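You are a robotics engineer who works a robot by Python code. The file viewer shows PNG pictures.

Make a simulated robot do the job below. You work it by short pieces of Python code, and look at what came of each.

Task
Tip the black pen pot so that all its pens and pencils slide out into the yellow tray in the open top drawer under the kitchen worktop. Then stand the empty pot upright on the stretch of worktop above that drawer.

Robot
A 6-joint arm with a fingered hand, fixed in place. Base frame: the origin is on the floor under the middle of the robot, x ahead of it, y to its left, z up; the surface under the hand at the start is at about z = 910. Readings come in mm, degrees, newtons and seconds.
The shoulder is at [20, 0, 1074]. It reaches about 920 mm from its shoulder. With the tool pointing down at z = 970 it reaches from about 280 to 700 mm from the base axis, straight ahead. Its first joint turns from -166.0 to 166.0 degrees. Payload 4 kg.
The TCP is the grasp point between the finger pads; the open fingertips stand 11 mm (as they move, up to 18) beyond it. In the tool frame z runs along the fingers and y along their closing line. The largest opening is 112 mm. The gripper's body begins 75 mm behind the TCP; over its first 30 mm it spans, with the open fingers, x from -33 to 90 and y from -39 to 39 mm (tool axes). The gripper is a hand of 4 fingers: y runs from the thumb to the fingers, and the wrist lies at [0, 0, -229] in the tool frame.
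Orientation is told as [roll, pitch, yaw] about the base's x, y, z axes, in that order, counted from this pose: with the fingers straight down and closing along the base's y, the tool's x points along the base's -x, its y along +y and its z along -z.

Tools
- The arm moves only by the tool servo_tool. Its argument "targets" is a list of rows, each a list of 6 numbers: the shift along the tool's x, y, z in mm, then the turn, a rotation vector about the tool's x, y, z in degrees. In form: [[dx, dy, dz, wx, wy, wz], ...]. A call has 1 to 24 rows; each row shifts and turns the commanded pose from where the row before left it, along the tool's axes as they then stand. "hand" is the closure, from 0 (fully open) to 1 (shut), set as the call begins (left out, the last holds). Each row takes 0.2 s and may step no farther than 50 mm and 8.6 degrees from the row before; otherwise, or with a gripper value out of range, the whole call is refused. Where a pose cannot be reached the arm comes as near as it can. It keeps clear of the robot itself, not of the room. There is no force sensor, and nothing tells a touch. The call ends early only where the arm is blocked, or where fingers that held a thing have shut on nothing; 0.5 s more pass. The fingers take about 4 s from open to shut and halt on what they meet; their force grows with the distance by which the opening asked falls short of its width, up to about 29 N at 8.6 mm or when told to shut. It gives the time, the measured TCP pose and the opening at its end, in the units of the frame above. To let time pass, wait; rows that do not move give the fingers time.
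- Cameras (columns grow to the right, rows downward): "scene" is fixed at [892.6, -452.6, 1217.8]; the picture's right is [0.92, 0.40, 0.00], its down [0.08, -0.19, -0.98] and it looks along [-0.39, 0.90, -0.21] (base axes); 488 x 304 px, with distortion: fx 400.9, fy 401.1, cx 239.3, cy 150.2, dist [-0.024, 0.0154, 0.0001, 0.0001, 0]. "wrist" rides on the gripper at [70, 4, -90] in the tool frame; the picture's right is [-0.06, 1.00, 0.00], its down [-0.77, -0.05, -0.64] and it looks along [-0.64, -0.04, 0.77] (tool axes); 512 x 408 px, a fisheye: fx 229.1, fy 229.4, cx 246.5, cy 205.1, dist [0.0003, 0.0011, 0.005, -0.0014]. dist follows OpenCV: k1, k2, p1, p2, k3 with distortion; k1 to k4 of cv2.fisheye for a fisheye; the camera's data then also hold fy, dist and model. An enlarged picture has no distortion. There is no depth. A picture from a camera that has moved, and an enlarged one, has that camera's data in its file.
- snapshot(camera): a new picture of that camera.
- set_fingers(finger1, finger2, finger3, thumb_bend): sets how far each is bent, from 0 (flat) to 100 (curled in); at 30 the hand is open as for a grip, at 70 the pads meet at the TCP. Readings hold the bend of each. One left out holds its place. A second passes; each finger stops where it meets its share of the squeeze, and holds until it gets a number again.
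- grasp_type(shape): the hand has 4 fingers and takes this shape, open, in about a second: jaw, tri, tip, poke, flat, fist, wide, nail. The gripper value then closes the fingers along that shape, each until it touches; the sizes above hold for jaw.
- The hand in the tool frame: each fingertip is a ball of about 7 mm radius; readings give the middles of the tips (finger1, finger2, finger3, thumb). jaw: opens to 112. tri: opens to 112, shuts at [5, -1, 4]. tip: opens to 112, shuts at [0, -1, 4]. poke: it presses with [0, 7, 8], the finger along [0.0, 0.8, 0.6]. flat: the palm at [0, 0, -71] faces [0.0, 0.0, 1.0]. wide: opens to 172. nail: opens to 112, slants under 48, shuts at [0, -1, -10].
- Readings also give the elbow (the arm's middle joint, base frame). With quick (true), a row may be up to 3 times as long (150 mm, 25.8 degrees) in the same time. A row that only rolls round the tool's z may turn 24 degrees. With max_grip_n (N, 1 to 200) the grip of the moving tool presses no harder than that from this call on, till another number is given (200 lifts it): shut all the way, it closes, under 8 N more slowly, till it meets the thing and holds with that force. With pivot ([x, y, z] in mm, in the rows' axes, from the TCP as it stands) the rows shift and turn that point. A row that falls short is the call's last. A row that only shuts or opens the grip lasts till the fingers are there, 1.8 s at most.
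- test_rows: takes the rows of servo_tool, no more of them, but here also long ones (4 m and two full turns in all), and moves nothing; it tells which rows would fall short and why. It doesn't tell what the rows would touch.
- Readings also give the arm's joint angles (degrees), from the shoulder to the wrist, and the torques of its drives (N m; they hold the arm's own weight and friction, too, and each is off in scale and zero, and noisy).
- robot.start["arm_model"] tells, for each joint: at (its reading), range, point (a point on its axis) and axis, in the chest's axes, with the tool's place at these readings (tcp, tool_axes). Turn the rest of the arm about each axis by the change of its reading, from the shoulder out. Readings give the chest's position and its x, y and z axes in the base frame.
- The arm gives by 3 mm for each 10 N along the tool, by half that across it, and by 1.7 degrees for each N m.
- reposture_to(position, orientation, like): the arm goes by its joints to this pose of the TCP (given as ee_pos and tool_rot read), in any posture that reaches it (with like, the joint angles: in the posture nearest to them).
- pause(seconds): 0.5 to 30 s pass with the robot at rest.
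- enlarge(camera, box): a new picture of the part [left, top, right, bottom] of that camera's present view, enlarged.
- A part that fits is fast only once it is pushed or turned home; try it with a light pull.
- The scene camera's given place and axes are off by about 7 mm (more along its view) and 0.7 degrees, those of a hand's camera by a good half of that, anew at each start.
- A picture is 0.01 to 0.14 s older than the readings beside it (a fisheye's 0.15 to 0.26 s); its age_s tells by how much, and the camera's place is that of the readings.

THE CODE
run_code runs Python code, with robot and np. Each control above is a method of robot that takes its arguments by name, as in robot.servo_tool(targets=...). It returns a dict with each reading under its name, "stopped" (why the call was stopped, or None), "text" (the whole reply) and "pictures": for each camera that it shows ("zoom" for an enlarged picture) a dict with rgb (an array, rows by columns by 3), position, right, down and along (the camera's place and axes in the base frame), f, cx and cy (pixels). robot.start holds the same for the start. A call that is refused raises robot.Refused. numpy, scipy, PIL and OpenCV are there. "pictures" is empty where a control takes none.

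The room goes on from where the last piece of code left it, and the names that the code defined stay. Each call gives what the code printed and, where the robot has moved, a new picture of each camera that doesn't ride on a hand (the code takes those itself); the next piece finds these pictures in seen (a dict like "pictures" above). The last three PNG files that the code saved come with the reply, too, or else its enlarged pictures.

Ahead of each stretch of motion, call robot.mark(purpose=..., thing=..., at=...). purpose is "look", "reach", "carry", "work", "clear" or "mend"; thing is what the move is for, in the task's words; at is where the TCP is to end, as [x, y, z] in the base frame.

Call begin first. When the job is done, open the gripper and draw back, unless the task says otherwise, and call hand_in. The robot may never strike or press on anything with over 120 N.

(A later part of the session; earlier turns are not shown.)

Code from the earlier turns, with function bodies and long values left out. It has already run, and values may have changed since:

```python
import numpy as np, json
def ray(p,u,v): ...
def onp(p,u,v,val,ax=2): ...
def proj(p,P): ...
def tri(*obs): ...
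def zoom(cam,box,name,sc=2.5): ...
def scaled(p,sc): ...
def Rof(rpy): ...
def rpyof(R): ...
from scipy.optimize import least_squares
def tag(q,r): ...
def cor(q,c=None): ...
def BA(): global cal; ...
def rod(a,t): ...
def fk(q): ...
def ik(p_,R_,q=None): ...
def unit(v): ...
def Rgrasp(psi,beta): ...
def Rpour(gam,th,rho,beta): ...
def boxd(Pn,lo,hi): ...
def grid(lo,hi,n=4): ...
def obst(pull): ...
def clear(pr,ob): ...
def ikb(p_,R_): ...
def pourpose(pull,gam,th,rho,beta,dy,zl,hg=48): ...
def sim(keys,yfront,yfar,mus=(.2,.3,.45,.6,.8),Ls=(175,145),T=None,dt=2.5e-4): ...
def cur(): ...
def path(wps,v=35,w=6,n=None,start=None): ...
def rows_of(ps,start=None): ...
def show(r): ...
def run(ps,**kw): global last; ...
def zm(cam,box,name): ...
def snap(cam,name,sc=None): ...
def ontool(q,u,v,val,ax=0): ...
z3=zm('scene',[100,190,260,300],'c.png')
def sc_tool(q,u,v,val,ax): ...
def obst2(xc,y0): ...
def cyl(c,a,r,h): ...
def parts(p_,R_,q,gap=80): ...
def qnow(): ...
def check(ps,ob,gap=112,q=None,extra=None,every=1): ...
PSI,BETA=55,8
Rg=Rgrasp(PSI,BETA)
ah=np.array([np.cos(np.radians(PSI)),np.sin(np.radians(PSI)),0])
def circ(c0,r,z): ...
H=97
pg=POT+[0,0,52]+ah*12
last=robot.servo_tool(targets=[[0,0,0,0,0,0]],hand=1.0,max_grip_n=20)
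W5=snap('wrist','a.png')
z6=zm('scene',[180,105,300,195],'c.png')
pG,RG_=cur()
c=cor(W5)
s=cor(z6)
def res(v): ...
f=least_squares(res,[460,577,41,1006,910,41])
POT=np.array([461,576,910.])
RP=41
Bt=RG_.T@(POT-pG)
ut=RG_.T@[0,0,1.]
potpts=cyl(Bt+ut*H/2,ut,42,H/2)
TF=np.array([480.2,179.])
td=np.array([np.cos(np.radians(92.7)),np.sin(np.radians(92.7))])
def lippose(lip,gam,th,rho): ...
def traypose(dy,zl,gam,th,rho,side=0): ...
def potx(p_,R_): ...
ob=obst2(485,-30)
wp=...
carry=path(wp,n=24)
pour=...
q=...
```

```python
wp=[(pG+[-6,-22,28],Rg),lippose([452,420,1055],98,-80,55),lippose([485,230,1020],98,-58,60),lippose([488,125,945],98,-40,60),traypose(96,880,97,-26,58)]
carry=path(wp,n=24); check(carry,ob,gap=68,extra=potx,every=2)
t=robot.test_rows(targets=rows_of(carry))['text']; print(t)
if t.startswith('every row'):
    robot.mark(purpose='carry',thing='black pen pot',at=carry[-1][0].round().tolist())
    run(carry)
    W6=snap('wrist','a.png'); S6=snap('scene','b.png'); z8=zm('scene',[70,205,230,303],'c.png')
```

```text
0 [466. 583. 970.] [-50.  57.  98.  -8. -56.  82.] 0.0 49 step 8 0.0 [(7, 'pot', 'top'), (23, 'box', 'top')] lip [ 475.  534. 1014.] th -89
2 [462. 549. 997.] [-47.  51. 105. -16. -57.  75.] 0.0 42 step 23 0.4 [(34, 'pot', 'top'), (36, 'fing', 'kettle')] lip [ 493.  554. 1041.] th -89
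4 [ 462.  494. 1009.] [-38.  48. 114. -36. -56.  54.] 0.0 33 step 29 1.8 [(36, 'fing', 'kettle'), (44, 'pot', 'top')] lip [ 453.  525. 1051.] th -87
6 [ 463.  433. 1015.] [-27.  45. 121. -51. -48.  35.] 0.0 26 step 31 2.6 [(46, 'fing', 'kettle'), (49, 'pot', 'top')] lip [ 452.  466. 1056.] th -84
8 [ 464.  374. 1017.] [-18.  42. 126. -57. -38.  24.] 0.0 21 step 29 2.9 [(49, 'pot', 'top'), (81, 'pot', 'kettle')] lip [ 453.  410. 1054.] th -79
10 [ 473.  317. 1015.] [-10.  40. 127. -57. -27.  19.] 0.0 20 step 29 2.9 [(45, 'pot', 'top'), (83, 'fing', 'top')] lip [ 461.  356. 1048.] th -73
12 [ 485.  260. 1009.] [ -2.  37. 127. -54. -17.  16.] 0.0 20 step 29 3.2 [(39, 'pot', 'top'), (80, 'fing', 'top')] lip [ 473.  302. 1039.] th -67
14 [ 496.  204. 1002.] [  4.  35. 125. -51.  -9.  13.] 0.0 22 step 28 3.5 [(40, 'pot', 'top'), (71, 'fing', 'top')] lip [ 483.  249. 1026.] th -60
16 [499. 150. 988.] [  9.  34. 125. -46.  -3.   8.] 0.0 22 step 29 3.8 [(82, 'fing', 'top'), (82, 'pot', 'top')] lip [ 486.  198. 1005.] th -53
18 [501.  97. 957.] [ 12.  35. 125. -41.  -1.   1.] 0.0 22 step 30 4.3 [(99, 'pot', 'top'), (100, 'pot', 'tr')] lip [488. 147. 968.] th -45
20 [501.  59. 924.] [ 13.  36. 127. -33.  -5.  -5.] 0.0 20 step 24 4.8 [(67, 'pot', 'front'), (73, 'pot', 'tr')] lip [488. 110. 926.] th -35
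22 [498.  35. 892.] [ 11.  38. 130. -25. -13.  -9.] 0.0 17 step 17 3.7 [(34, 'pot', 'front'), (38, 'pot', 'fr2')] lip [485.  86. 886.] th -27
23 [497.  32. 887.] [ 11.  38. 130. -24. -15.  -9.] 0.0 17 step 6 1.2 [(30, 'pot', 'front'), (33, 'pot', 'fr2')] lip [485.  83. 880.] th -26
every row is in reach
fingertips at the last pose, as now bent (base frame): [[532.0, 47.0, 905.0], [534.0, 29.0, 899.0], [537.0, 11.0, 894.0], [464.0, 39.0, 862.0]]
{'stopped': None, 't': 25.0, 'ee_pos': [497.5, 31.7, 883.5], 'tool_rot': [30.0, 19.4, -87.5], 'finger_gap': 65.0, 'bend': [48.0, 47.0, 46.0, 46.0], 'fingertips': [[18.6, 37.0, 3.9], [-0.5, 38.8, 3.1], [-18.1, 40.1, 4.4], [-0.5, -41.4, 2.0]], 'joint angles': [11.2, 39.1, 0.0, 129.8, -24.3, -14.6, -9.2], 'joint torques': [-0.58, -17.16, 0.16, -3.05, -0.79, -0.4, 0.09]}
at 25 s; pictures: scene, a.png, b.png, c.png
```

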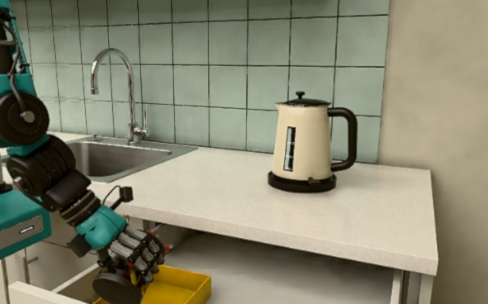

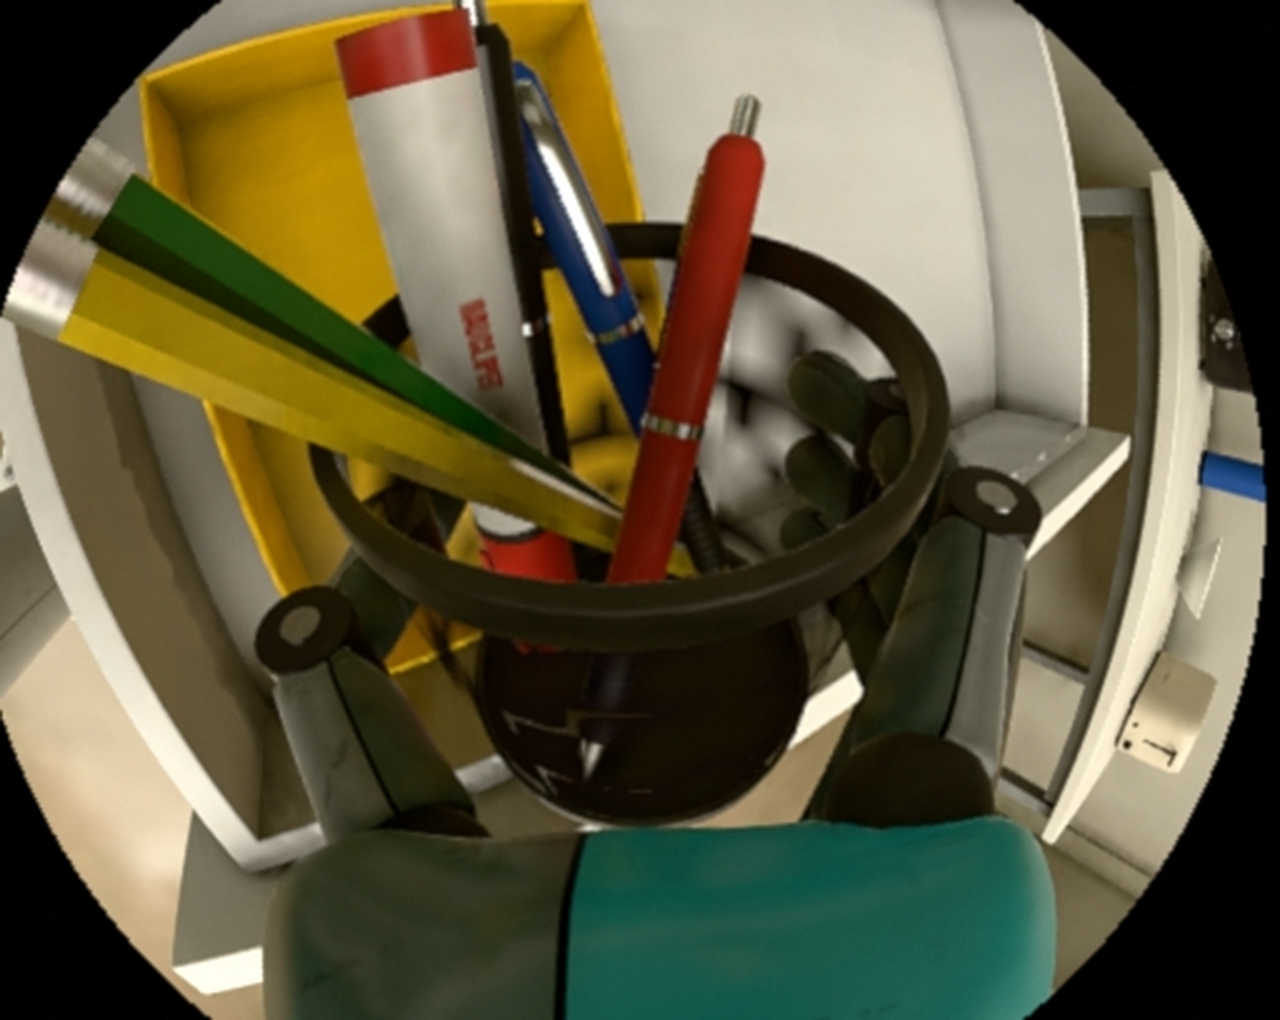

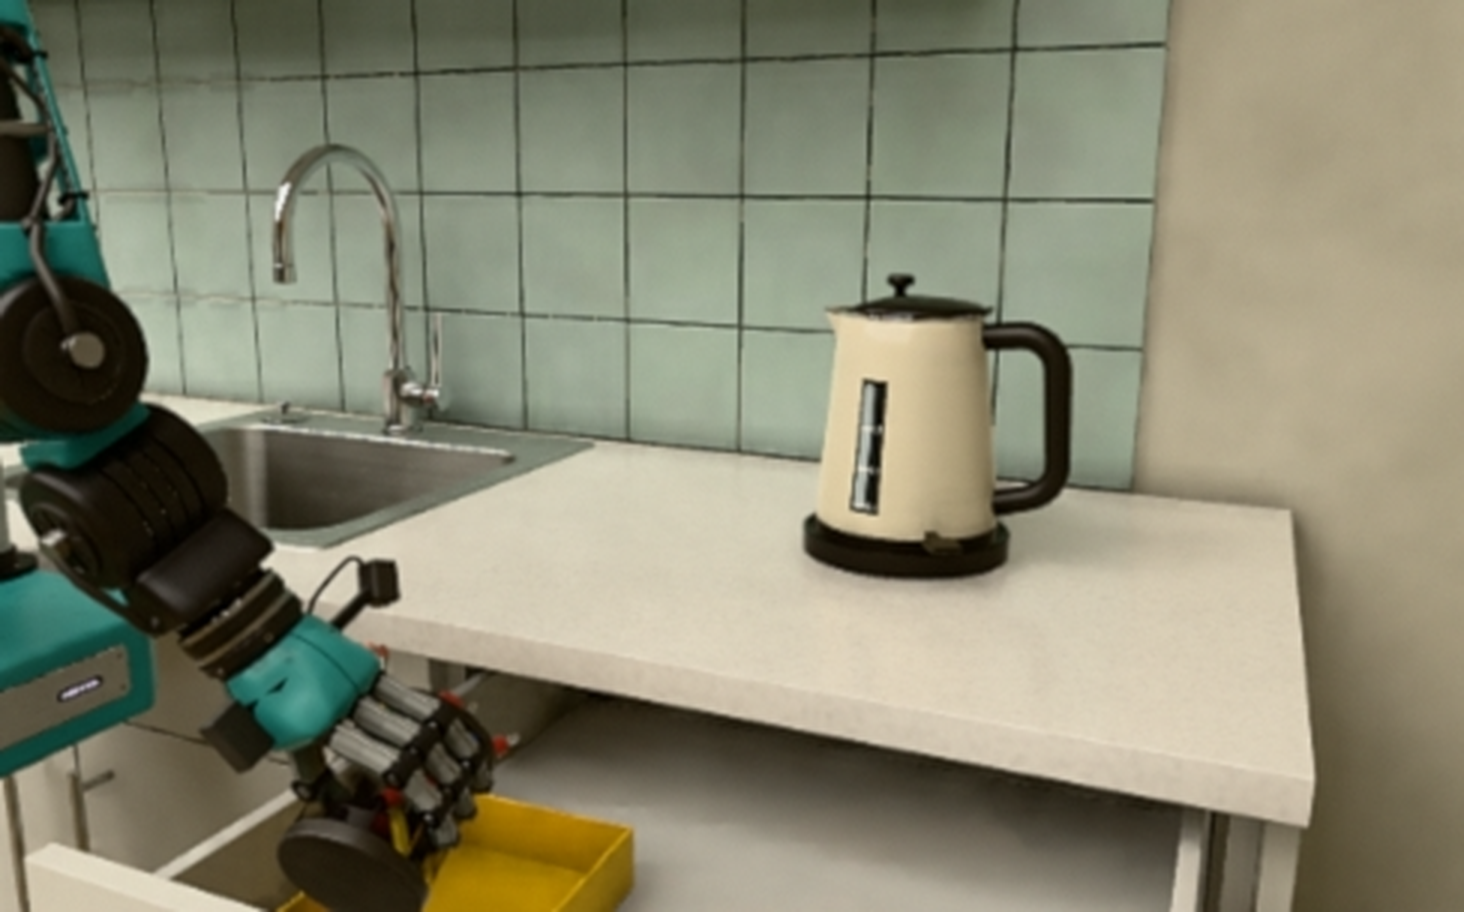

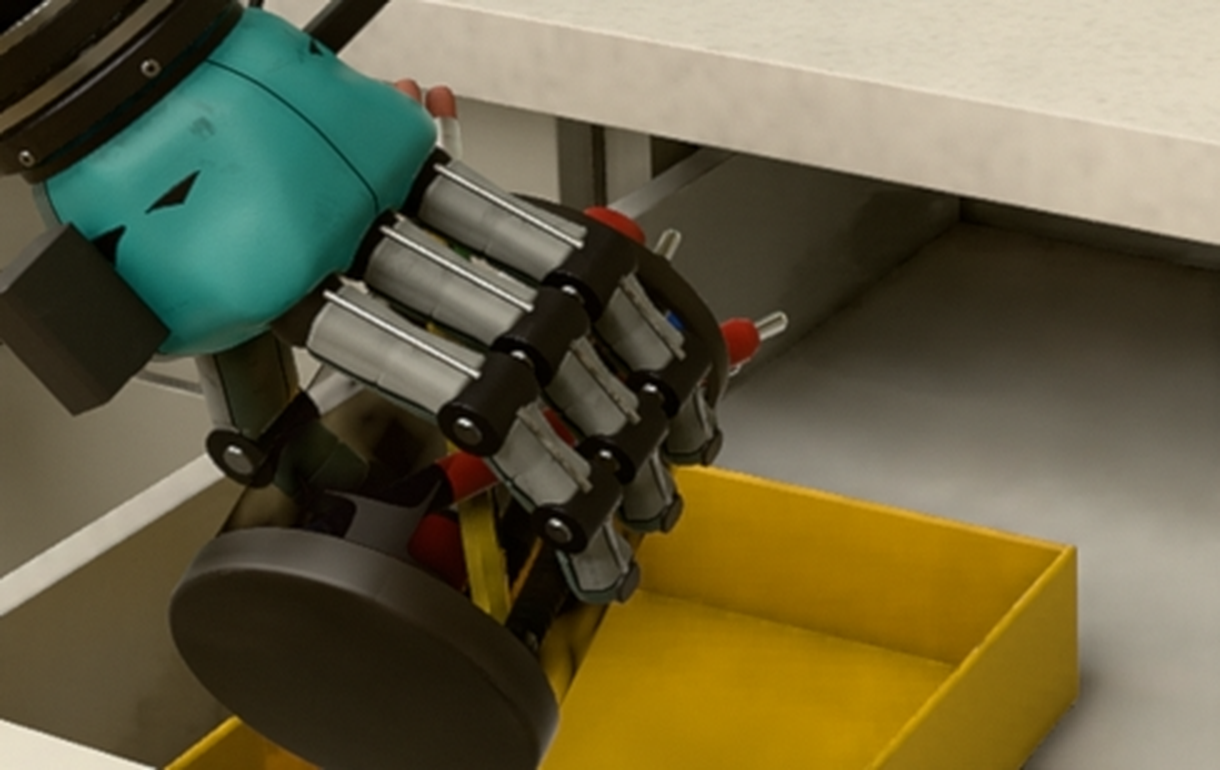

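```python
c=cor(W6); s=cor(z8); p_,R_=cur()
print('red tip',tri((c,750,99),(s,783,320)),'marker',tri((c,405,18),(s,618,215)))
def line(a,b):
    ns=[];ds=[]
    for q,u1,u2 in(a,b):
        o,d1=ray(q,*u1);_,d2=ray(q,*u2); n=unit(np.cross(d1,d2)); ns.append(n);ds.append(n@o)
    return ns,ds
def onplane(q,u1,u2,q2,uv):
    o,d1=ray(q,*u1);_,d2=ray(q,*u2); n=unit(np.cross(d1,d2)); o2,d=ray(q2,*uv); return o2+d*((o-o2)@n)/(d@n), round(d@n,2)
print('yellow tip',onplane(c,(80,295),(620,530),s,(404,84)),'point',onplane(c,(80,295),(620,530),s,(497,620)))
print('green tip',onplane(c,(115,205),(560,478),s,(440,90)))
u=R_@ut; B=p_+R_@Bt; M=B+u*H; print('mouth',M,'bottom',B,u)
def atlev(uv,h):
    o,d=ray(c,*uv); return o+d*((B+u*h-o)@u)/(d@u)
print('yellow@rim',atlev((330,410),97),'green@rim',atlev((350,345),97),'red@rim',atlev((708,262),97),'red point',atlev((585,780),3))
print('tray',[onp(c,*uv,810.5) for uv in[(138,78),(588,0)]],onp(s,1077,546,810.5))
```

```text
red tip (array([523. ,  99.3, 904.8]), [0.4, 0.4]) marker (array([465.7, 111.4, 913.7]), [2.2, 2.2])
yellow tip (array([432.95,  78.32, 955.39]), np.float64(-0.17)) point (array([517.71,  -0.99, 880.35]), np.float64(-0.19))
green tip (array([482.94,  31.48, 978.99]), np.float64(-0.04))
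mouth [487.18  64.62 913.43] bottom [497.54 -21.61 870.24] [-0.11  0.89  0.45]
yellow@rim [446.39  61.68 909.52] green@rim [450.99  69.01 896.  ] red@rim [505.24  69.81 907.41] red point [468.19 -31.56 889.81]
tray [array([401.54, 174.95, 810.5 ]), array([549.97, 179.42, 810.5 ])] [555.24 183.63 810.5 ]
at 25 s; pictures: none, as the robot has not moved
```

```python
TF=np.array([478.,176.])
seg=path([traypose(98,868,94,-20,85),traypose(100,855,90,-14,115)],v=12,w=7); check(seg,ob,gap=68,extra=potx)
q=qnow()
for a,b in seg:q=ik(a,b,q)[0]
for r1,r2,r3 in ((115,105,85),(100,80,70)):
    pour=path([traypose(103,832,90,2,r1),traypose(100,820,90,20,(r1+r2)/2),traypose(100,820,92,35,r2),traypose(120,826,94,44,(r2+r3)/2),traypose(170,845,95,50,r3)],v=12,w=5,start=seg[-1])
    print(); check(pour,ob,gap=68,extra=potx,q=q,every=2)
```

```text
0 [497.  31. 883.] [ 11.  39. 129. -23. -12.  -8.] 0.0 18 step 1 1.6 [(28, 'pot', 'front'), (31, 'pot', 'fr2')] lip [485.  82. 876.] th -26
1 [495.  30. 883.] [ 10.  38. 126. -21.  -5.  -6.] 0.0 21 step 2 4.7 [(28, 'pot', 'front'), (31, 'pot', 'fr2')] lip [484.  81. 875.] th -25
2 [492.  29. 882.] [  8.  38. 122. -18.   4.  -4.] 0.0 25 step 3 6.3 [(27, 'pot', 'front'), (29, 'pot', 'fr2')] lip [484.  80. 873.] th -23
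3 [489.  28. 880.] [  7.  38. 118. -16.  13.  -3.] 0.0 29 step 3 6.2 [(27, 'pot', 'front'), (28, 'pot', 'fr2')] lip [483.  79. 871.] th -21
4 [487.  28. 879.] [  5.  39. 113. -14.  22.  -2.] 0.0 34 step 3 6.2 [(27, 'pot', 'tf'), (28, 'pot', 'fr2')] lip [483.  78. 869.] th -20
5 [485.  27. 878.] [  4.  41. 109. -13.  31.  -1.] 0.0 38 step 3 6.2 [(27, 'pot', 'fr2'), (27, 'pot', 'front')] lip [483.  78. 866.] th -19
6 [482.  27. 877.] [  3.  43. 104. -12.  40.   0.] 0.0 43 step 3 6.2 [(25, 'pot', 'tf'), (27, 'pot', 'fr2')] lip [483.  77. 864.] th -17
7 [480.  27. 876.] [  2.  46.  99. -11.  48.   1.] 0.0 48 step 3 6.2 [(24, 'pot', 'tf'), (27, 'pot', 'fr2')] lip [483.  77. 861.] th -16
8 [478.  27. 874.] [  1.  49.  93. -11.  57.   2.] 0.0 54 step 2 6.3 [(23, 'pot', 'tf'), (26, 'pot', 'fr2')] lip [483.  77. 858.] th -15
9 [477.  27. 873.] [  1.  51.  89. -11.  63.   3.] 0.0 52 step 2 4.7 [(22, 'pot', 'tf'), (26, 'pot', 'fr2')] lip [483.  76. 856.] th -14
10 [476.  27. 873.] [  1.  52.  88. -11.  65.   3.] 0.0 50 step 1 1.6 [(22, 'pot', 'tf'), (26, 'pot', 'fr2')] lip [483.  76. 855.] th -14

0 [476.  27. 872.] [-0. 52. 88. -9. 65.  3.] 0.0 50 step 25 56.3 [(21, 'pot', 'tf'), (25, 'pot', 'fr2')] lip [483.  76. 853.] th -12
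2 [476.  28. 865.] [-5. 53. 87.  4. 65. -1.] 0.0 50 step 4 4.8 [(21, 'pot', 'tf'), (23, 'pot', 'fr2')] lip [483.  74. 839.] th -4
4 [476.  32. 863.] [-11.  54.  86.  19.  65.  -5.] 0.0 50 step 2 4.7 [(23, 'pot', 'fr2'), (27, 'pot', 'tf')] lip [483.  73. 830.] th 4
6 [477.  40. 862.] [-17.  56.  85.  32.  63.  -7.] 0.0 52 step 4 4.8 [(28, 'pot', 'fr2'), (36, 'pot', 'tf')] lip [483.  75. 823.] th 14
8 [478.  48. 862.] [-23.  59.  83.  45.  62. -11.] 0.0 39 step 4 4.8 [(37, 'pot', 'fr2'), (42, 'fing', 'tr')] lip [483.  77. 819.] th 23
10 [479.  56. 867.] [-28.  63.  80.  60.  60. -17.] 0.0 24 step 4 4.8 [(28, 'cam', 'top'), (43, 'fing', 'tr')] lip [483.  77. 819.] th 32
12 [480.  53. 871.] [-32.  63.  83.  64.  52. -15.] 0.0 20 step 4 5.0 [(28, 'cam', 'top'), (43, 'cam', 'tb')] lip [483.  69. 822.] th 39
14 [483.  42. 877.] [-33.  61.  91.  64.  43.  -9.] 0.0 20 step 7 4.2 [(39, 'cam', 'top'), (44, 'cam', 'tb')] lip [484.  54. 827.] th 44
16 [485.  25. 886.] [-33.  60.  97.  63.  35.  -5.] 0.0 21 step 11 2.7 [(41, 'pot', 'front'), (49, 'j5', 'top')] lip [485.  34. 835.] th 47
18 [487.   3. 895.] [-32.  58. 103.  63.  29.  -2.] 0.0 21 step 11 2.0 [(32, 'pot', 'front'), (45, 'pot', 'fr2')] lip [486.  10. 844.] th 49
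19 [487.  -1. 896.] [-32.  58. 104.  63.  28.  -2.] 0.0 21 step 4 0.7 [(31, 'pot', 'front'), (42, 'pot', 'fr2')] lip [486.   6. 845.] th 49

0 [476.  27. 872.] [ 0. 52. 88. -9. 64.  2.] 0.0 51 step 25 55.4 [(21, 'pot', 'tf'), (25, 'pot', 'fr2')] lip [483.  76. 853.] th -13
2 [478.  28. 866.] [-4. 49. 94.  0. 55.  1.] 0.0 53 step 3 4.9 [(20, 'pot', 'tf'), (23, 'pot', 'fr2')] lip [483.  74. 843.] th -7
4 [479.  30. 862.] [-8. 47. 99.  9. 46.  2.] 0.0 48 step 2 4.9 [(22, 'pot', 'tf'), (23, 'pot', 'fr2')] lip [483.  73. 834.] th 0
6 [480.  34. 861.] [-14.  47. 102.  19.  40.   4.] 0.0 45 step 3 4.9 [(24, 'pot', 'fr2'), (30, 'pot', 'tf')] lip [483.  74. 827.] th 8
8 [481.  42. 861.] [-21.  48. 103.  28.  36.   6.] 0.0 44 step 4 4.9 [(30, 'pot', 'fr2'), (39, 'pot', 'tf')] lip [483.  76. 822.] th 16
10 [483.  49. 862.] [-27.  50. 104.  37.  32.   7.] 0.0 43 step 4 4.7 [(39, 'cam', 'top'), (40, 'pot', 'fr2')] lip [483.  77. 818.] th 24
12 [484.  56. 866.] [-32.  52. 106.  46.  28.   9.] 0.0 38 step 4 5.0 [(27, 'cam', 'top'), (43, 'pot', 'tl')] lip [483.  78. 819.] th 32
14 [486.  50. 873.] [-36.  55. 108.  54.  22.   9.] 0.0 30 step 7 5.1 [(31, 'cam', 'top'), (43, 'cam', 'tb')] lip [483.  65. 823.] th 40
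16 [488.  35. 882.] [-37.  56. 111.  58.  17.  10.] 0.0 26 step 9 2.8 [(43, 'j5', 'top'), (44, 'pot', 'front')] lip [484.  44. 830.] th 46
18 [490.  13. 891.] [-35.  56. 115.  60.  12.  11.] 0.0 24 step 13 1.5 [(37, 'pot', 'front'), (47, 'fing', 'front')] lip [485.  21. 840.] th 48
20 [490.   0. 897.] [-34.  55. 117.  61.   9.  12.] 0.0 23 step 4 0.5 [(31, 'pot', 'front'), (34, 'fing', 'front')] lip [486.   6. 845.] th 49
at 25 s; pictures: none, as the robot has not moved
```

```python
robot.mark(purpose='work',thing='black pen pot (tip its pens and pencils into the yellow tray)',at=[487,0,896])
run(seg)
W7=snap('wrist','a.png'); z9=zm('scene',[70,205,230,303],'c.png')
```

```text
{'stopped': None, 't': 27.5, 'ee_pos': [476.8, 27.3, 872.7], 'tool_rot': [-24.5, 6.5, -86.9], 'finger_gap': 65.0, 'bend': [48.0, 47.0, 46.0, 46.0], 'fingertips': [[18.6, 37.0, 3.9], [-0.5, 38.8, 3.1], [-18.1, 40.1, 4.4], [-0.5, -41.4, 2.0]], 'joint angles': [0.5, 52.0, 0.0, 87.6, -10.3, 65.0, 3.4], 'joint torques': [-0.58, -21.69, 0.02, -4.74, -0.19, 0.52, 0.03]}
at 28 s; pictures: scene, a.png, c.png
```

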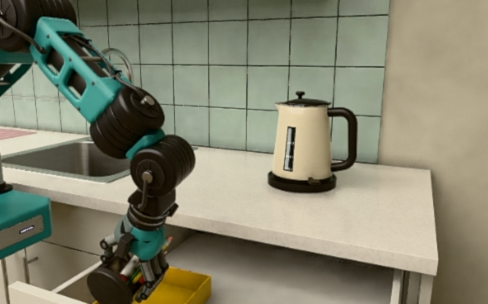

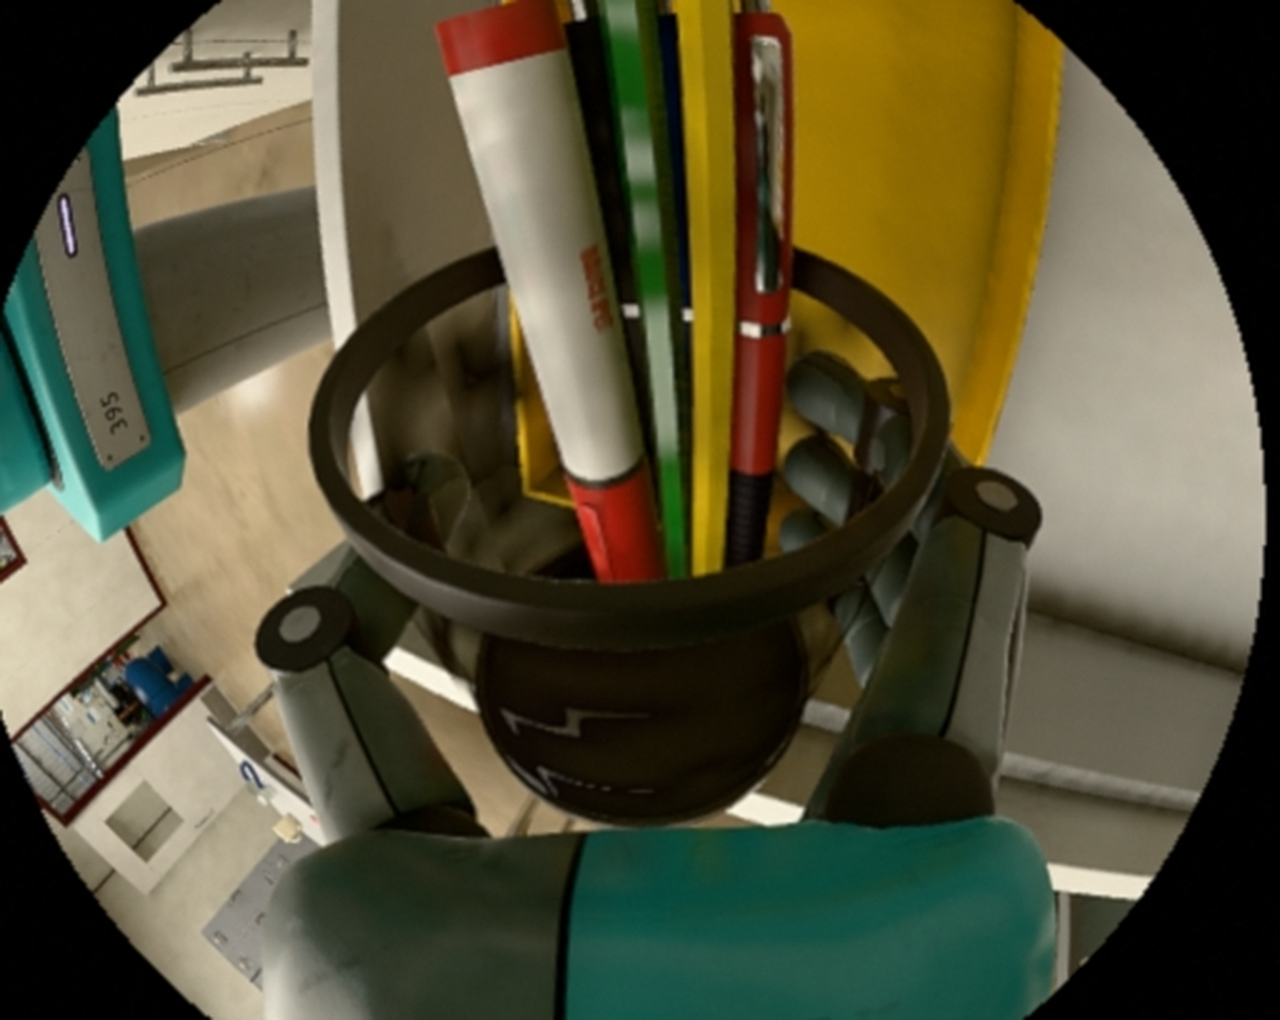

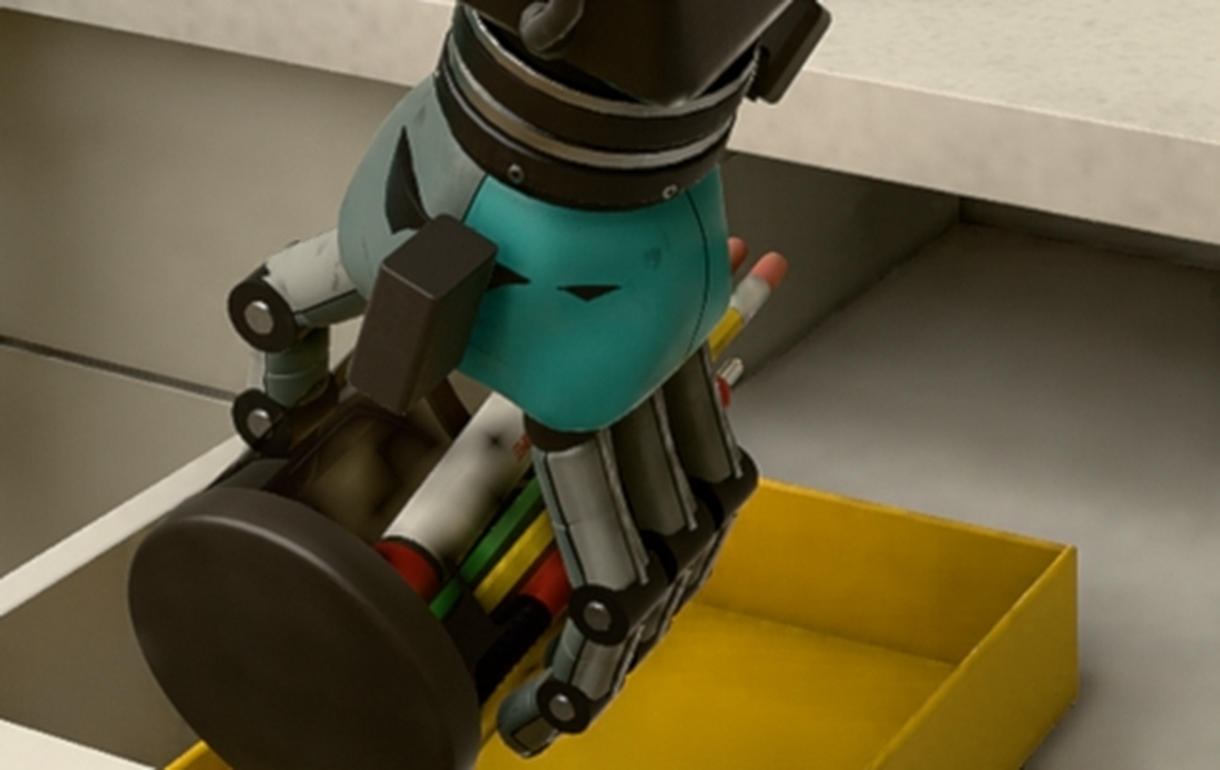

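```python
pour=path([traypose(102,824,91,0,103),traypose(101,803,92,10,96),traypose(99,797,92,18,93),traypose(98,801,92,27,92),traypose(98,813,92,37,90)],v=11,w=4.5)
check(pour,ob,gap=68,extra=potx,every=2)
t=robot.test_rows(targets=rows_of(pour))['text']; print(t)
if t.startswith('every row'):
    run(pour)
    W8=snap('wrist','a.png'); z10=zm('scene',[70,205,230,303],'c.png')
```

```text
0 [477.  27. 871.] [ 0. 52. 88. -9. 64.  3.] 0.0 51 step 1 1.1 [(21, 'pot', 'tf'), (25, 'pot', 'fr2')] lip [483.  76. 853.] th -12
2 [478.  28. 863.] [-4. 50. 93.  1. 56.  0.] 0.0 54 step 5 4.5 [(17, 'pot', 'tf'), (24, 'pot', 'fr2')] lip [483.  75. 840.] th -7
4 [480.  30. 853.] [-8. 49. 98.  9. 47.  0.] 0.0 49 step 5 4.5 [(13, 'pot', 'tf'), (24, 'pot', 'fr2')] lip [483.  74. 825.] th 0
6 [481.  35. 840.] [-13.  49. 101.  17.  39.   2.] 0.0 46 step 7 4.5 [(9, 'pot', 'tf'), (25, 'pot', 'fr2')] lip [483.  75. 808.] th 6
8 [482.  41. 837.] [-19.  51. 102.  26.  35.   4.] 0.0 45 step 4 4.5 [(15, 'pot', 'tf'), (29, 'fing', 'tl')] lip [483.  76. 799.] th 14
10 [482.  49. 841.] [-25.  53. 100.  36.  37.   4.] 0.0 47 step 6 4.5 [(30, 'fing', 'tr'), (30, 'pot', 'tf')] lip [483.  78. 798.] th 23
12 [482.  56. 854.] [-30.  56.  97.  47.  39.   2.] 0.0 37 step 7 4.5 [(27, 'cam', 'top'), (35, 'fing', 'tr')] lip [483.  78. 807.] th 32
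14 [482.  60. 861.] [-33.  58.  95.  52.  40.   1.] 0.0 32 step 2 1.1 [(22, 'cam', 'top'), (38, 'pot', 'tl')] lip [483.  78. 813.] th 36
every row is in reach
fingertips at the last pose, as now bent (base frame): [[519.0, 72.0, 846.0], [521.0, 59.0, 859.0], [523.0, 46.0, 872.0], [440.0, 57.0, 860.0]]
{'stopped': None, 't': 30.9, 'ee_pos': [482.9, 60.5, 861.3], 'tool_rot': [0.1, -44.8, -87.9], 'finger_gap': 65.0, 'bend': [48.0, 47.0, 46.0, 46.0], 'fingertips': [[18.6, 37.0, 3.9], [-0.5, 38.8, 3.1], [-18.1, 40.1, 4.4], [-0.5, -41.4, 2.0]], 'joint angles': [-32.8, 57.7, 0.0, 95.7, 52.0, 39.5, 0.7], 'joint torques': [-0.86, -20.81, 0.29, -3.5, 1.24, 0.12, 0.01]}
at 31 s; pictures: scene, a.png, c.png
```

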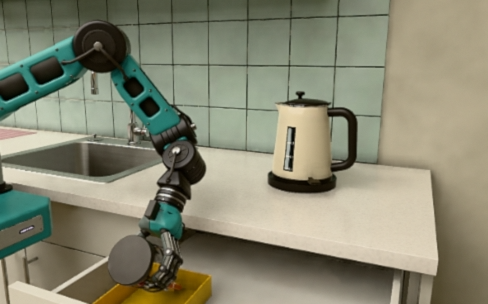

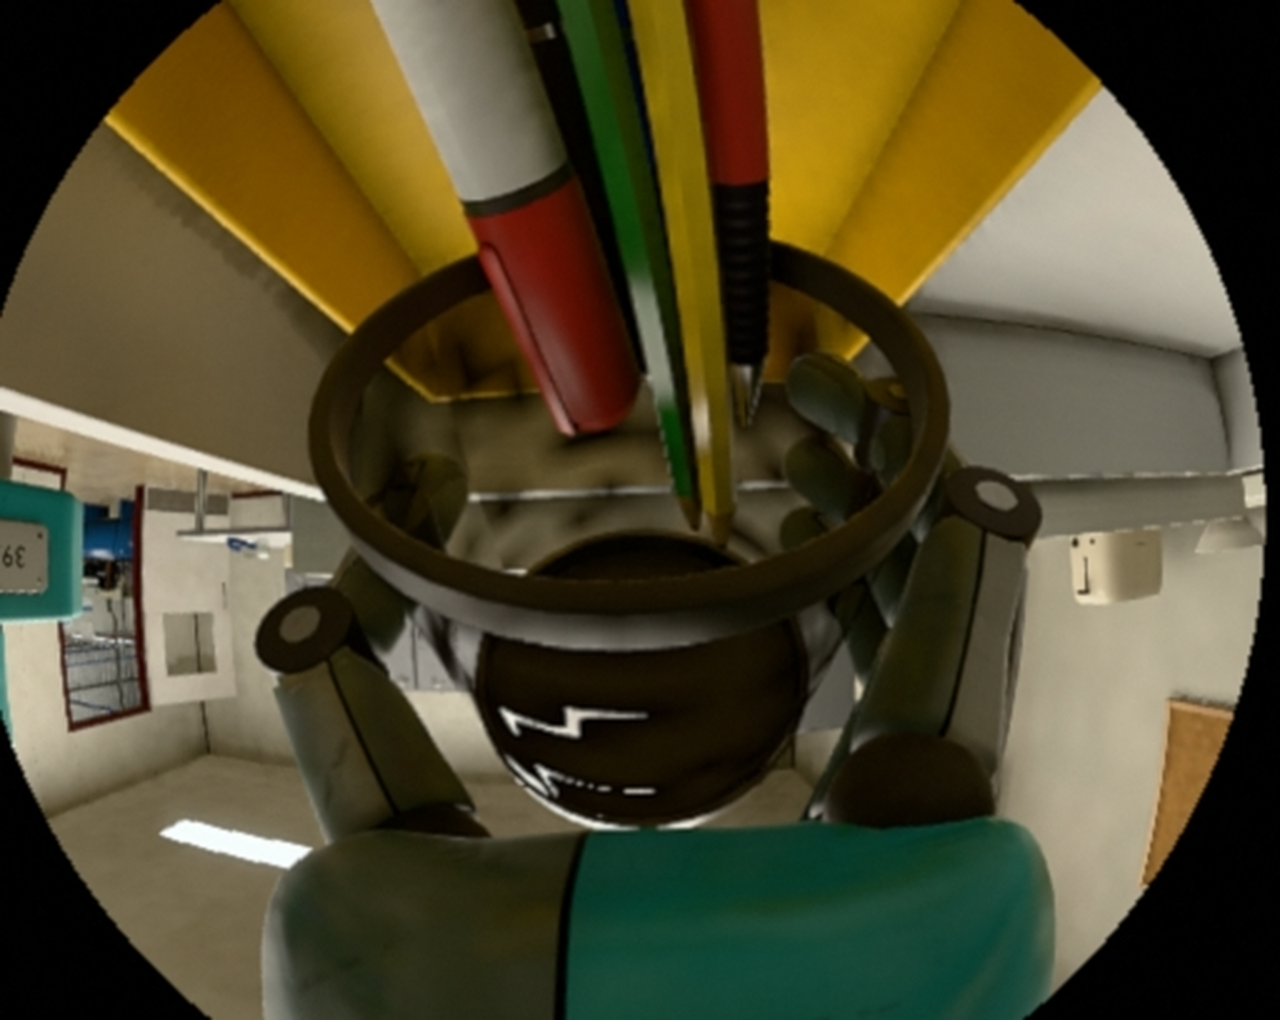

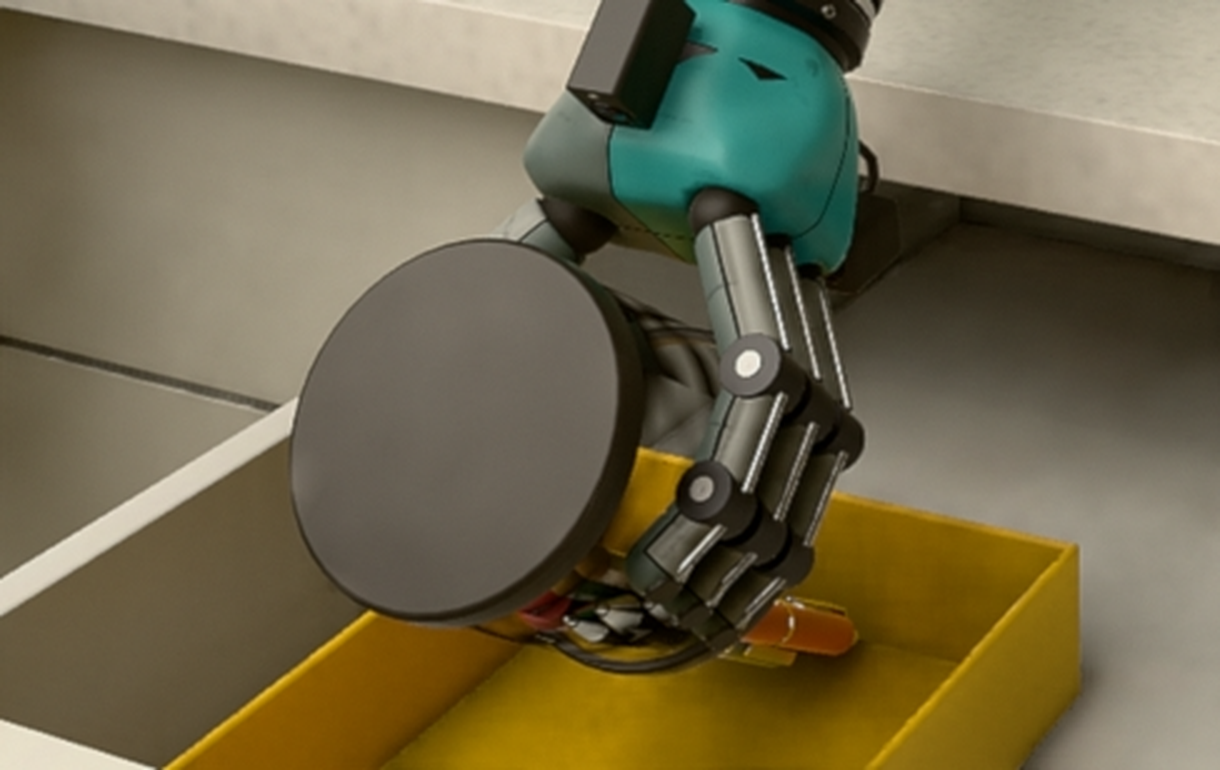

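```python
pour=path([traypose(135,818,92,44,87),traypose(178,835,92,52,84)],v=10,w=4)
check(pour,ob,gap=68,extra=potx,every=2)
t=robot.test_rows(targets=rows_of(pour))['text']; print(t)
if t.startswith('every row'):
    run(pour)
    W9=snap('wrist','a.png'); z11=zm('scene',[70,205,230,303],'c.png')
```

```text
0 [483.  58. 862.] [-33.  58.  96.  52.  39.   0.] 0.0 32 step 2 0.5 [(23, 'cam', 'top'), (39, 'pot', 'tl')] lip [483.  76. 813.] th 37
2 [484.  42. 864.] [-33.  59.  97.  56.  37.   0.] 0.0 28 step 9 2.2 [(38, 'cam', 'top'), (40, 'cam', 'tb')] lip [484.  57. 815.] th 40
4 [485.  25. 869.] [-33.  60.  99.  59.  34.  -0.] 0.0 25 step 9 2.1 [(29, 'pot', 'front'), (42, 'pot', 'fr2')] lip [484.  37. 819.] th 44
6 [486.   9. 877.] [-32.  60. 100.  62.  31.  -1.] 0.0 22 step 9 1.9 [(25, 'pot', 'front'), (36, 'pot', 'fr2')] lip [485.  17. 826.] th 48
8 [487.  -5. 885.] [-32.  60. 101.  65.  29.  -1.] 0.0 19 step 7 1.4 [(20, 'pot', 'front'), (33, 'pot', 'fr2')] lip [486.   1. 834.] th 51
9 [487.  -7. 886.] [-32.  61. 102.  65.  28.  -1.] 0.0 19 step 2 0.5 [(20, 'pot', 'front'), (31, 'pot', 'fr2')] lip [486.  -2. 835.] th 51
every row is in reach
fingertips at the last pose, as now bent (base frame): [[524.0, 4.0, 871.0], [526.0, -6.0, 888.0], [527.0, -15.0, 904.0], [445.0, -15.0, 883.0]]
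{'stopped': None, 't': 33.1, 'ee_pos': [487.4, -6.4, 887.4], 'tool_rot': [7.8, -59.9, -89.8], 'finger_gap': 65.0, 'bend': [48.0, 47.0, 46.0, 46.0], 'fingertips': [[18.6, 37.0, 3.9], [-0.5, 38.8, 3.1], [-18.1, 40.1, 4.4], [-0.5, -41.4, 2.0]], 'joint angles': [-31.9, 60.4, 0.0, 101.8, 65.1, 28.2, -0.8], 'joint torques': [-0.78, -20.61, 0.09, -2.64, 1.42, -0.1, 0.02]}
at 33 s; pictures: scene, a.png, c.png
```

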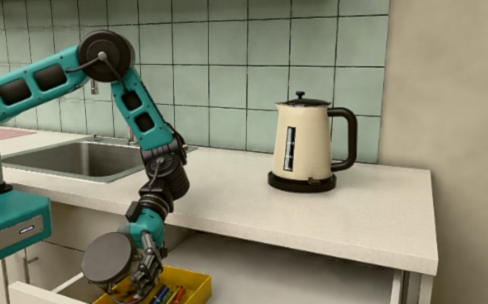

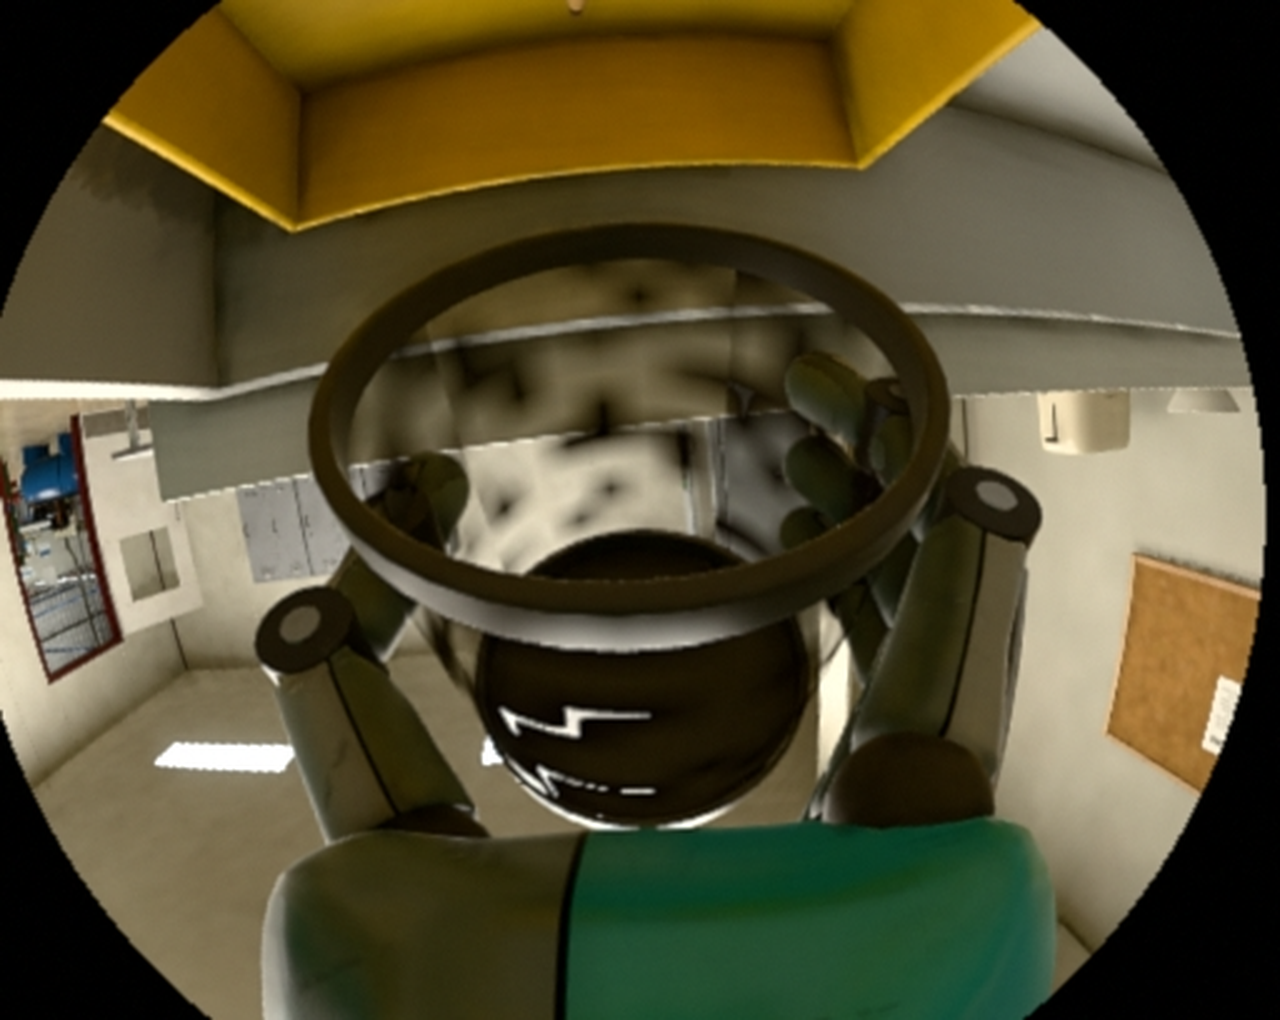

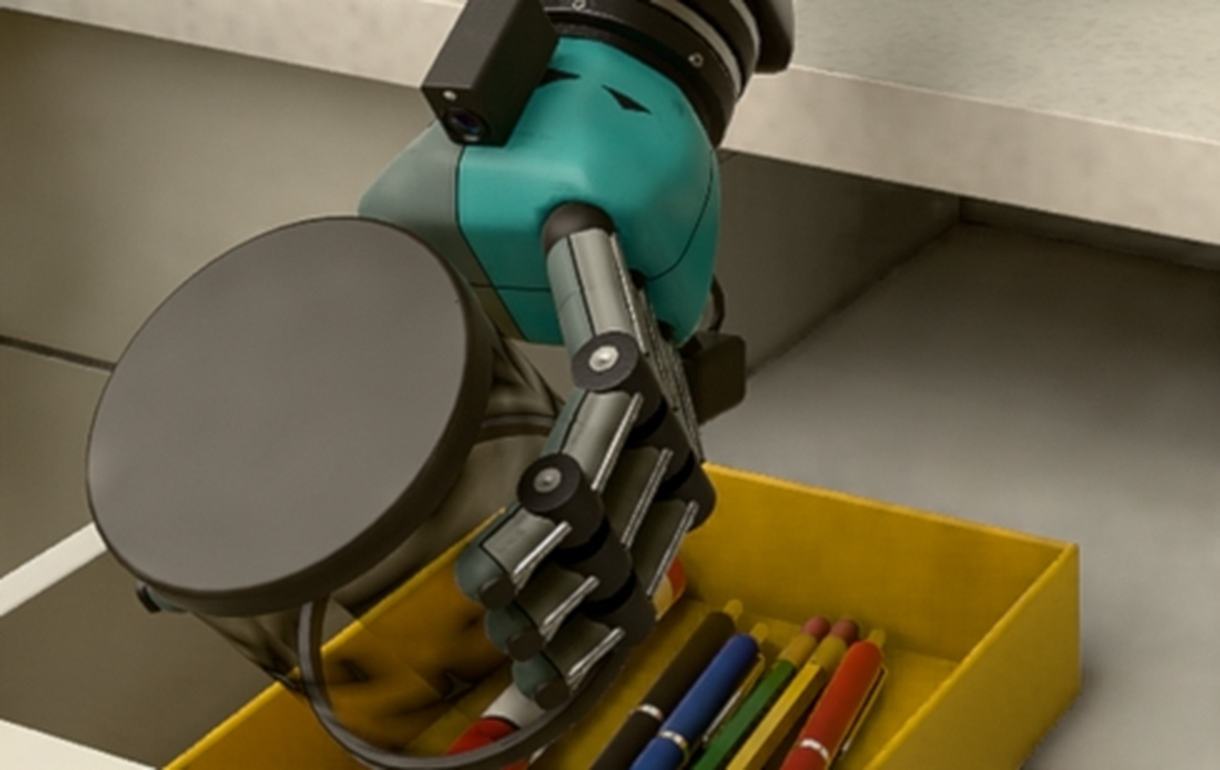

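```python
c=cor(W9); print('tray front',[onp(c,*uv,810.5) for uv in[(293,233),(861,170)]],'floor',[onp(c,*uv,768) for uv in[(303,94),(832,42)]])
def uprightpose(xy,psi,dz=0):
    R_=Rgrasp(psi,BETA); return np.array([*xy,910+dz])-R_@Bt,R_
PL=(555,360)
pl=uprightpose(PL,38,-0.5); print(pl[0])
back_=path([lippose([492,55,915],92,15,76),lippose([520,200,1025],91,-50,60),uprightpose((550,340),39,30)],n=22)
back_+=[uprightpose((554,354),38,18),uprightpose(PL,38,6)]
back_=path([lippose([492,55,915],92,15,76),lippose([520,200,1025],91,-50,60),uprightpose((550,345),39,28),uprightpose(PL,38,8)],n=24,v=35,w=6)
check(back_,ob,gap=68,extra=potx)
print(robot.test_rows(targets=rows_of(back_))['text'])
```

```text
tray front [array([406.42, -36.68, 810.5 ]), array([565.48, -31.65, 810.5 ])] floor [array([411.37, -31.24, 768.  ]), array([563.97, -26.78, 768.  ])]
[565.01 368.59 962.82]
0 [488.  -6. 891.] [-32.  59. 103.  63.  28.  -0.] 0.0 21 step 4 1.8 [(24, 'pot', 'front'), (35, 'pot', 'fr2')] lip [487.   1. 840.] th 50
1 [488.  -4. 902.] [-30.  54. 106.  58.  27.   1.] 0.0 26 step 11 5.3 [(31, 'pot', 'front'), (42, 'fing', 'front')] lip [487.   7. 851.] th 44
2 [490.   0. 915.] [-28.  48. 109.  52.  25.   2.] 0.0 32 step 14 7.1 [(40, 'pot', 'front'), (51, 'fing', 'front')] lip [488.  17. 867.] th 37
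3 [491.   5. 928.] [-26.  42. 111.  45.  24.   2.] 0.0 36 step 14 7.1 [(50, 'pot', 'front'), (62, 'fing', 'front')] lip [489.  28. 882.] th 31
4 [493.  11. 940.] [-23.  38. 113.  38.  24.   2.] 0.0 34 step 13 7.0 [(60, 'pot', 'front'), (74, 'fing', 'front')] lip [490.  39. 897.] th 24
5 [495.  18. 950.] [-20.  34. 114.  31.  23.   3.] 0.0 33 step 12 6.9 [(65, 'pot', 'front'), (85, 'fing', 'front')] lip [491.  51. 910.] th 17
6 [497.  25. 958.] [-17.  30. 115.  24.  22.   3.] 0.0 32 step 11 6.8 [(70, 'pot', 'front'), (96, 'fing', 'front')] lip [493.  62. 923.] th 10
7 [499.  33. 967.] [-14.  28. 116.  16.  22.   4.] 0.0 31 step 12 6.6 [(76, 'pot', 'front'), (102, 'pot', 'fr2')] lip [495.  75. 936.] th 4
8 [502.  44. 975.] [-10.  26. 116.   9.  21.   5.] 0.0 31 step 13 6.6 [(86, 'pot', 'front'), (108, 'pot', 'fr2')] lip [497.  88. 949.] th -2
9 [505.  55. 983.] [ -7.  25. 116.   1.  20.   6.] 0.0 31 step 14 6.6 [(97, 'pot', 'front'), (117, 'pot', 'fr2')] lip [499. 102. 962.] th -8
10 [508.  68. 991.] [ -4.  24. 116.  -6.  19.   8.] 0.0 31 step 15 6.7 [(111, 'pot', 'front'), (127, 'pot', 'fr2')] lip [501. 117. 975.] th -15
11 [512.  82. 997.] [ -2.  24. 117. -13.  17.  10.] 0.0 30 step 16 6.8 [(122, 'pot', 'top'), (127, 'pot', 'front')] lip [505. 133. 987.] th -21
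12 [ 515.   98. 1003.] [  1.  25. 117. -20.  13.  13.] 0.0 30 step 17 7.1 [(118, 'pot', 'top'), (136, 'fing', 'top')] lip [508. 150. 998.] th -28
13 [ 519.  115. 1007.] [  2.  26. 119. -26.   9.  15.] 0.0 28 step 18 7.4 [(117, 'pot', 'top'), (122, 'fing', 'top')] lip [ 512.  167. 1009.] th -35
14 [ 523.  133. 1009.] [  4.  27. 120. -32.   3.  18.] 0.0 27 step 19 7.9 [(108, 'fing', 'top'), (109, 'pot', 'top')] lip [ 516.  184. 1018.] th -43
15 [ 527.  152. 1010.] [  4.  30. 122. -38.  -5.  19.] 0.0 25 step 20 8.5 [(93, 'pot', 'top'), (94, 'fing', 'top')] lip [ 521.  202. 1026.] th -50
16 [ 531.  176. 1010.] [  4.  33. 124. -44. -14.  21.] 0.0 23 step 25 9.1 [(66, 'pot', 'top'), (83, 'fing', 'top')] lip [ 525.  224. 1032.] th -59
17 [ 536.  207. 1009.] [  1.  37. 126. -49. -25.  22.] 0.0 21 step 31 9.1 [(40, 'pot', 'top'), (79, 'fing', 'top')] lip [ 531.  251. 1038.] th -67
18 [ 540.  241. 1007.] [ -3.  42. 127. -54. -37.  23.] 0.0 20 step 35 8.6 [(37, 'pot', 'top'), (77, 'fing', 'top')] lip [ 536.  282. 1041.] th -75
19 [ 546.  277. 1004.] [ -9.  46. 125. -58. -48.  25.] 0.0 22 step 36 7.6 [(37, 'pot', 'top'), (69, 'box', 'top')] lip [ 541.  314. 1043.] th -82
20 [551. 312. 999.] [-15.  49. 123. -56. -57.  31.] 0.0 24 step 36 5.9 [(35, 'pot', 'top'), (56, 'box', 'top')] lip [ 548.  346. 1041.] th -87
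21 [557. 343. 994.] [-21.  50. 119. -45. -64.  45.] 0.0 28 step 32 3.8 [(30, 'pot', 'top'), (47, 'box', 'top')] lip [ 565.  372. 1037.] th -89
22 [563. 363. 981.] [-26.  51. 116. -32. -66.  58.] 0.0 31 step 24 1.4 [(18, 'pot', 'top'), (34, 'box', 'top')] lip [ 557.  313. 1025.] th -89
23 [565. 369. 971.] [-27.  53. 115. -28. -67.  62.] 0.0 32 step 12 0.4 [(8, 'pot', 'top'), (24, 'box', 'top')] lip [ 561.  319. 1015.] th -89
every row is in reach
fingertips at the last pose, as now bent (base frame): [[593.0, 343.0, 989.0], [592.0, 340.0, 970.0], [591.0, 337.0, 951.0], [542.0, 403.0, 970.0]]
at 33 s; pictures: scene
```

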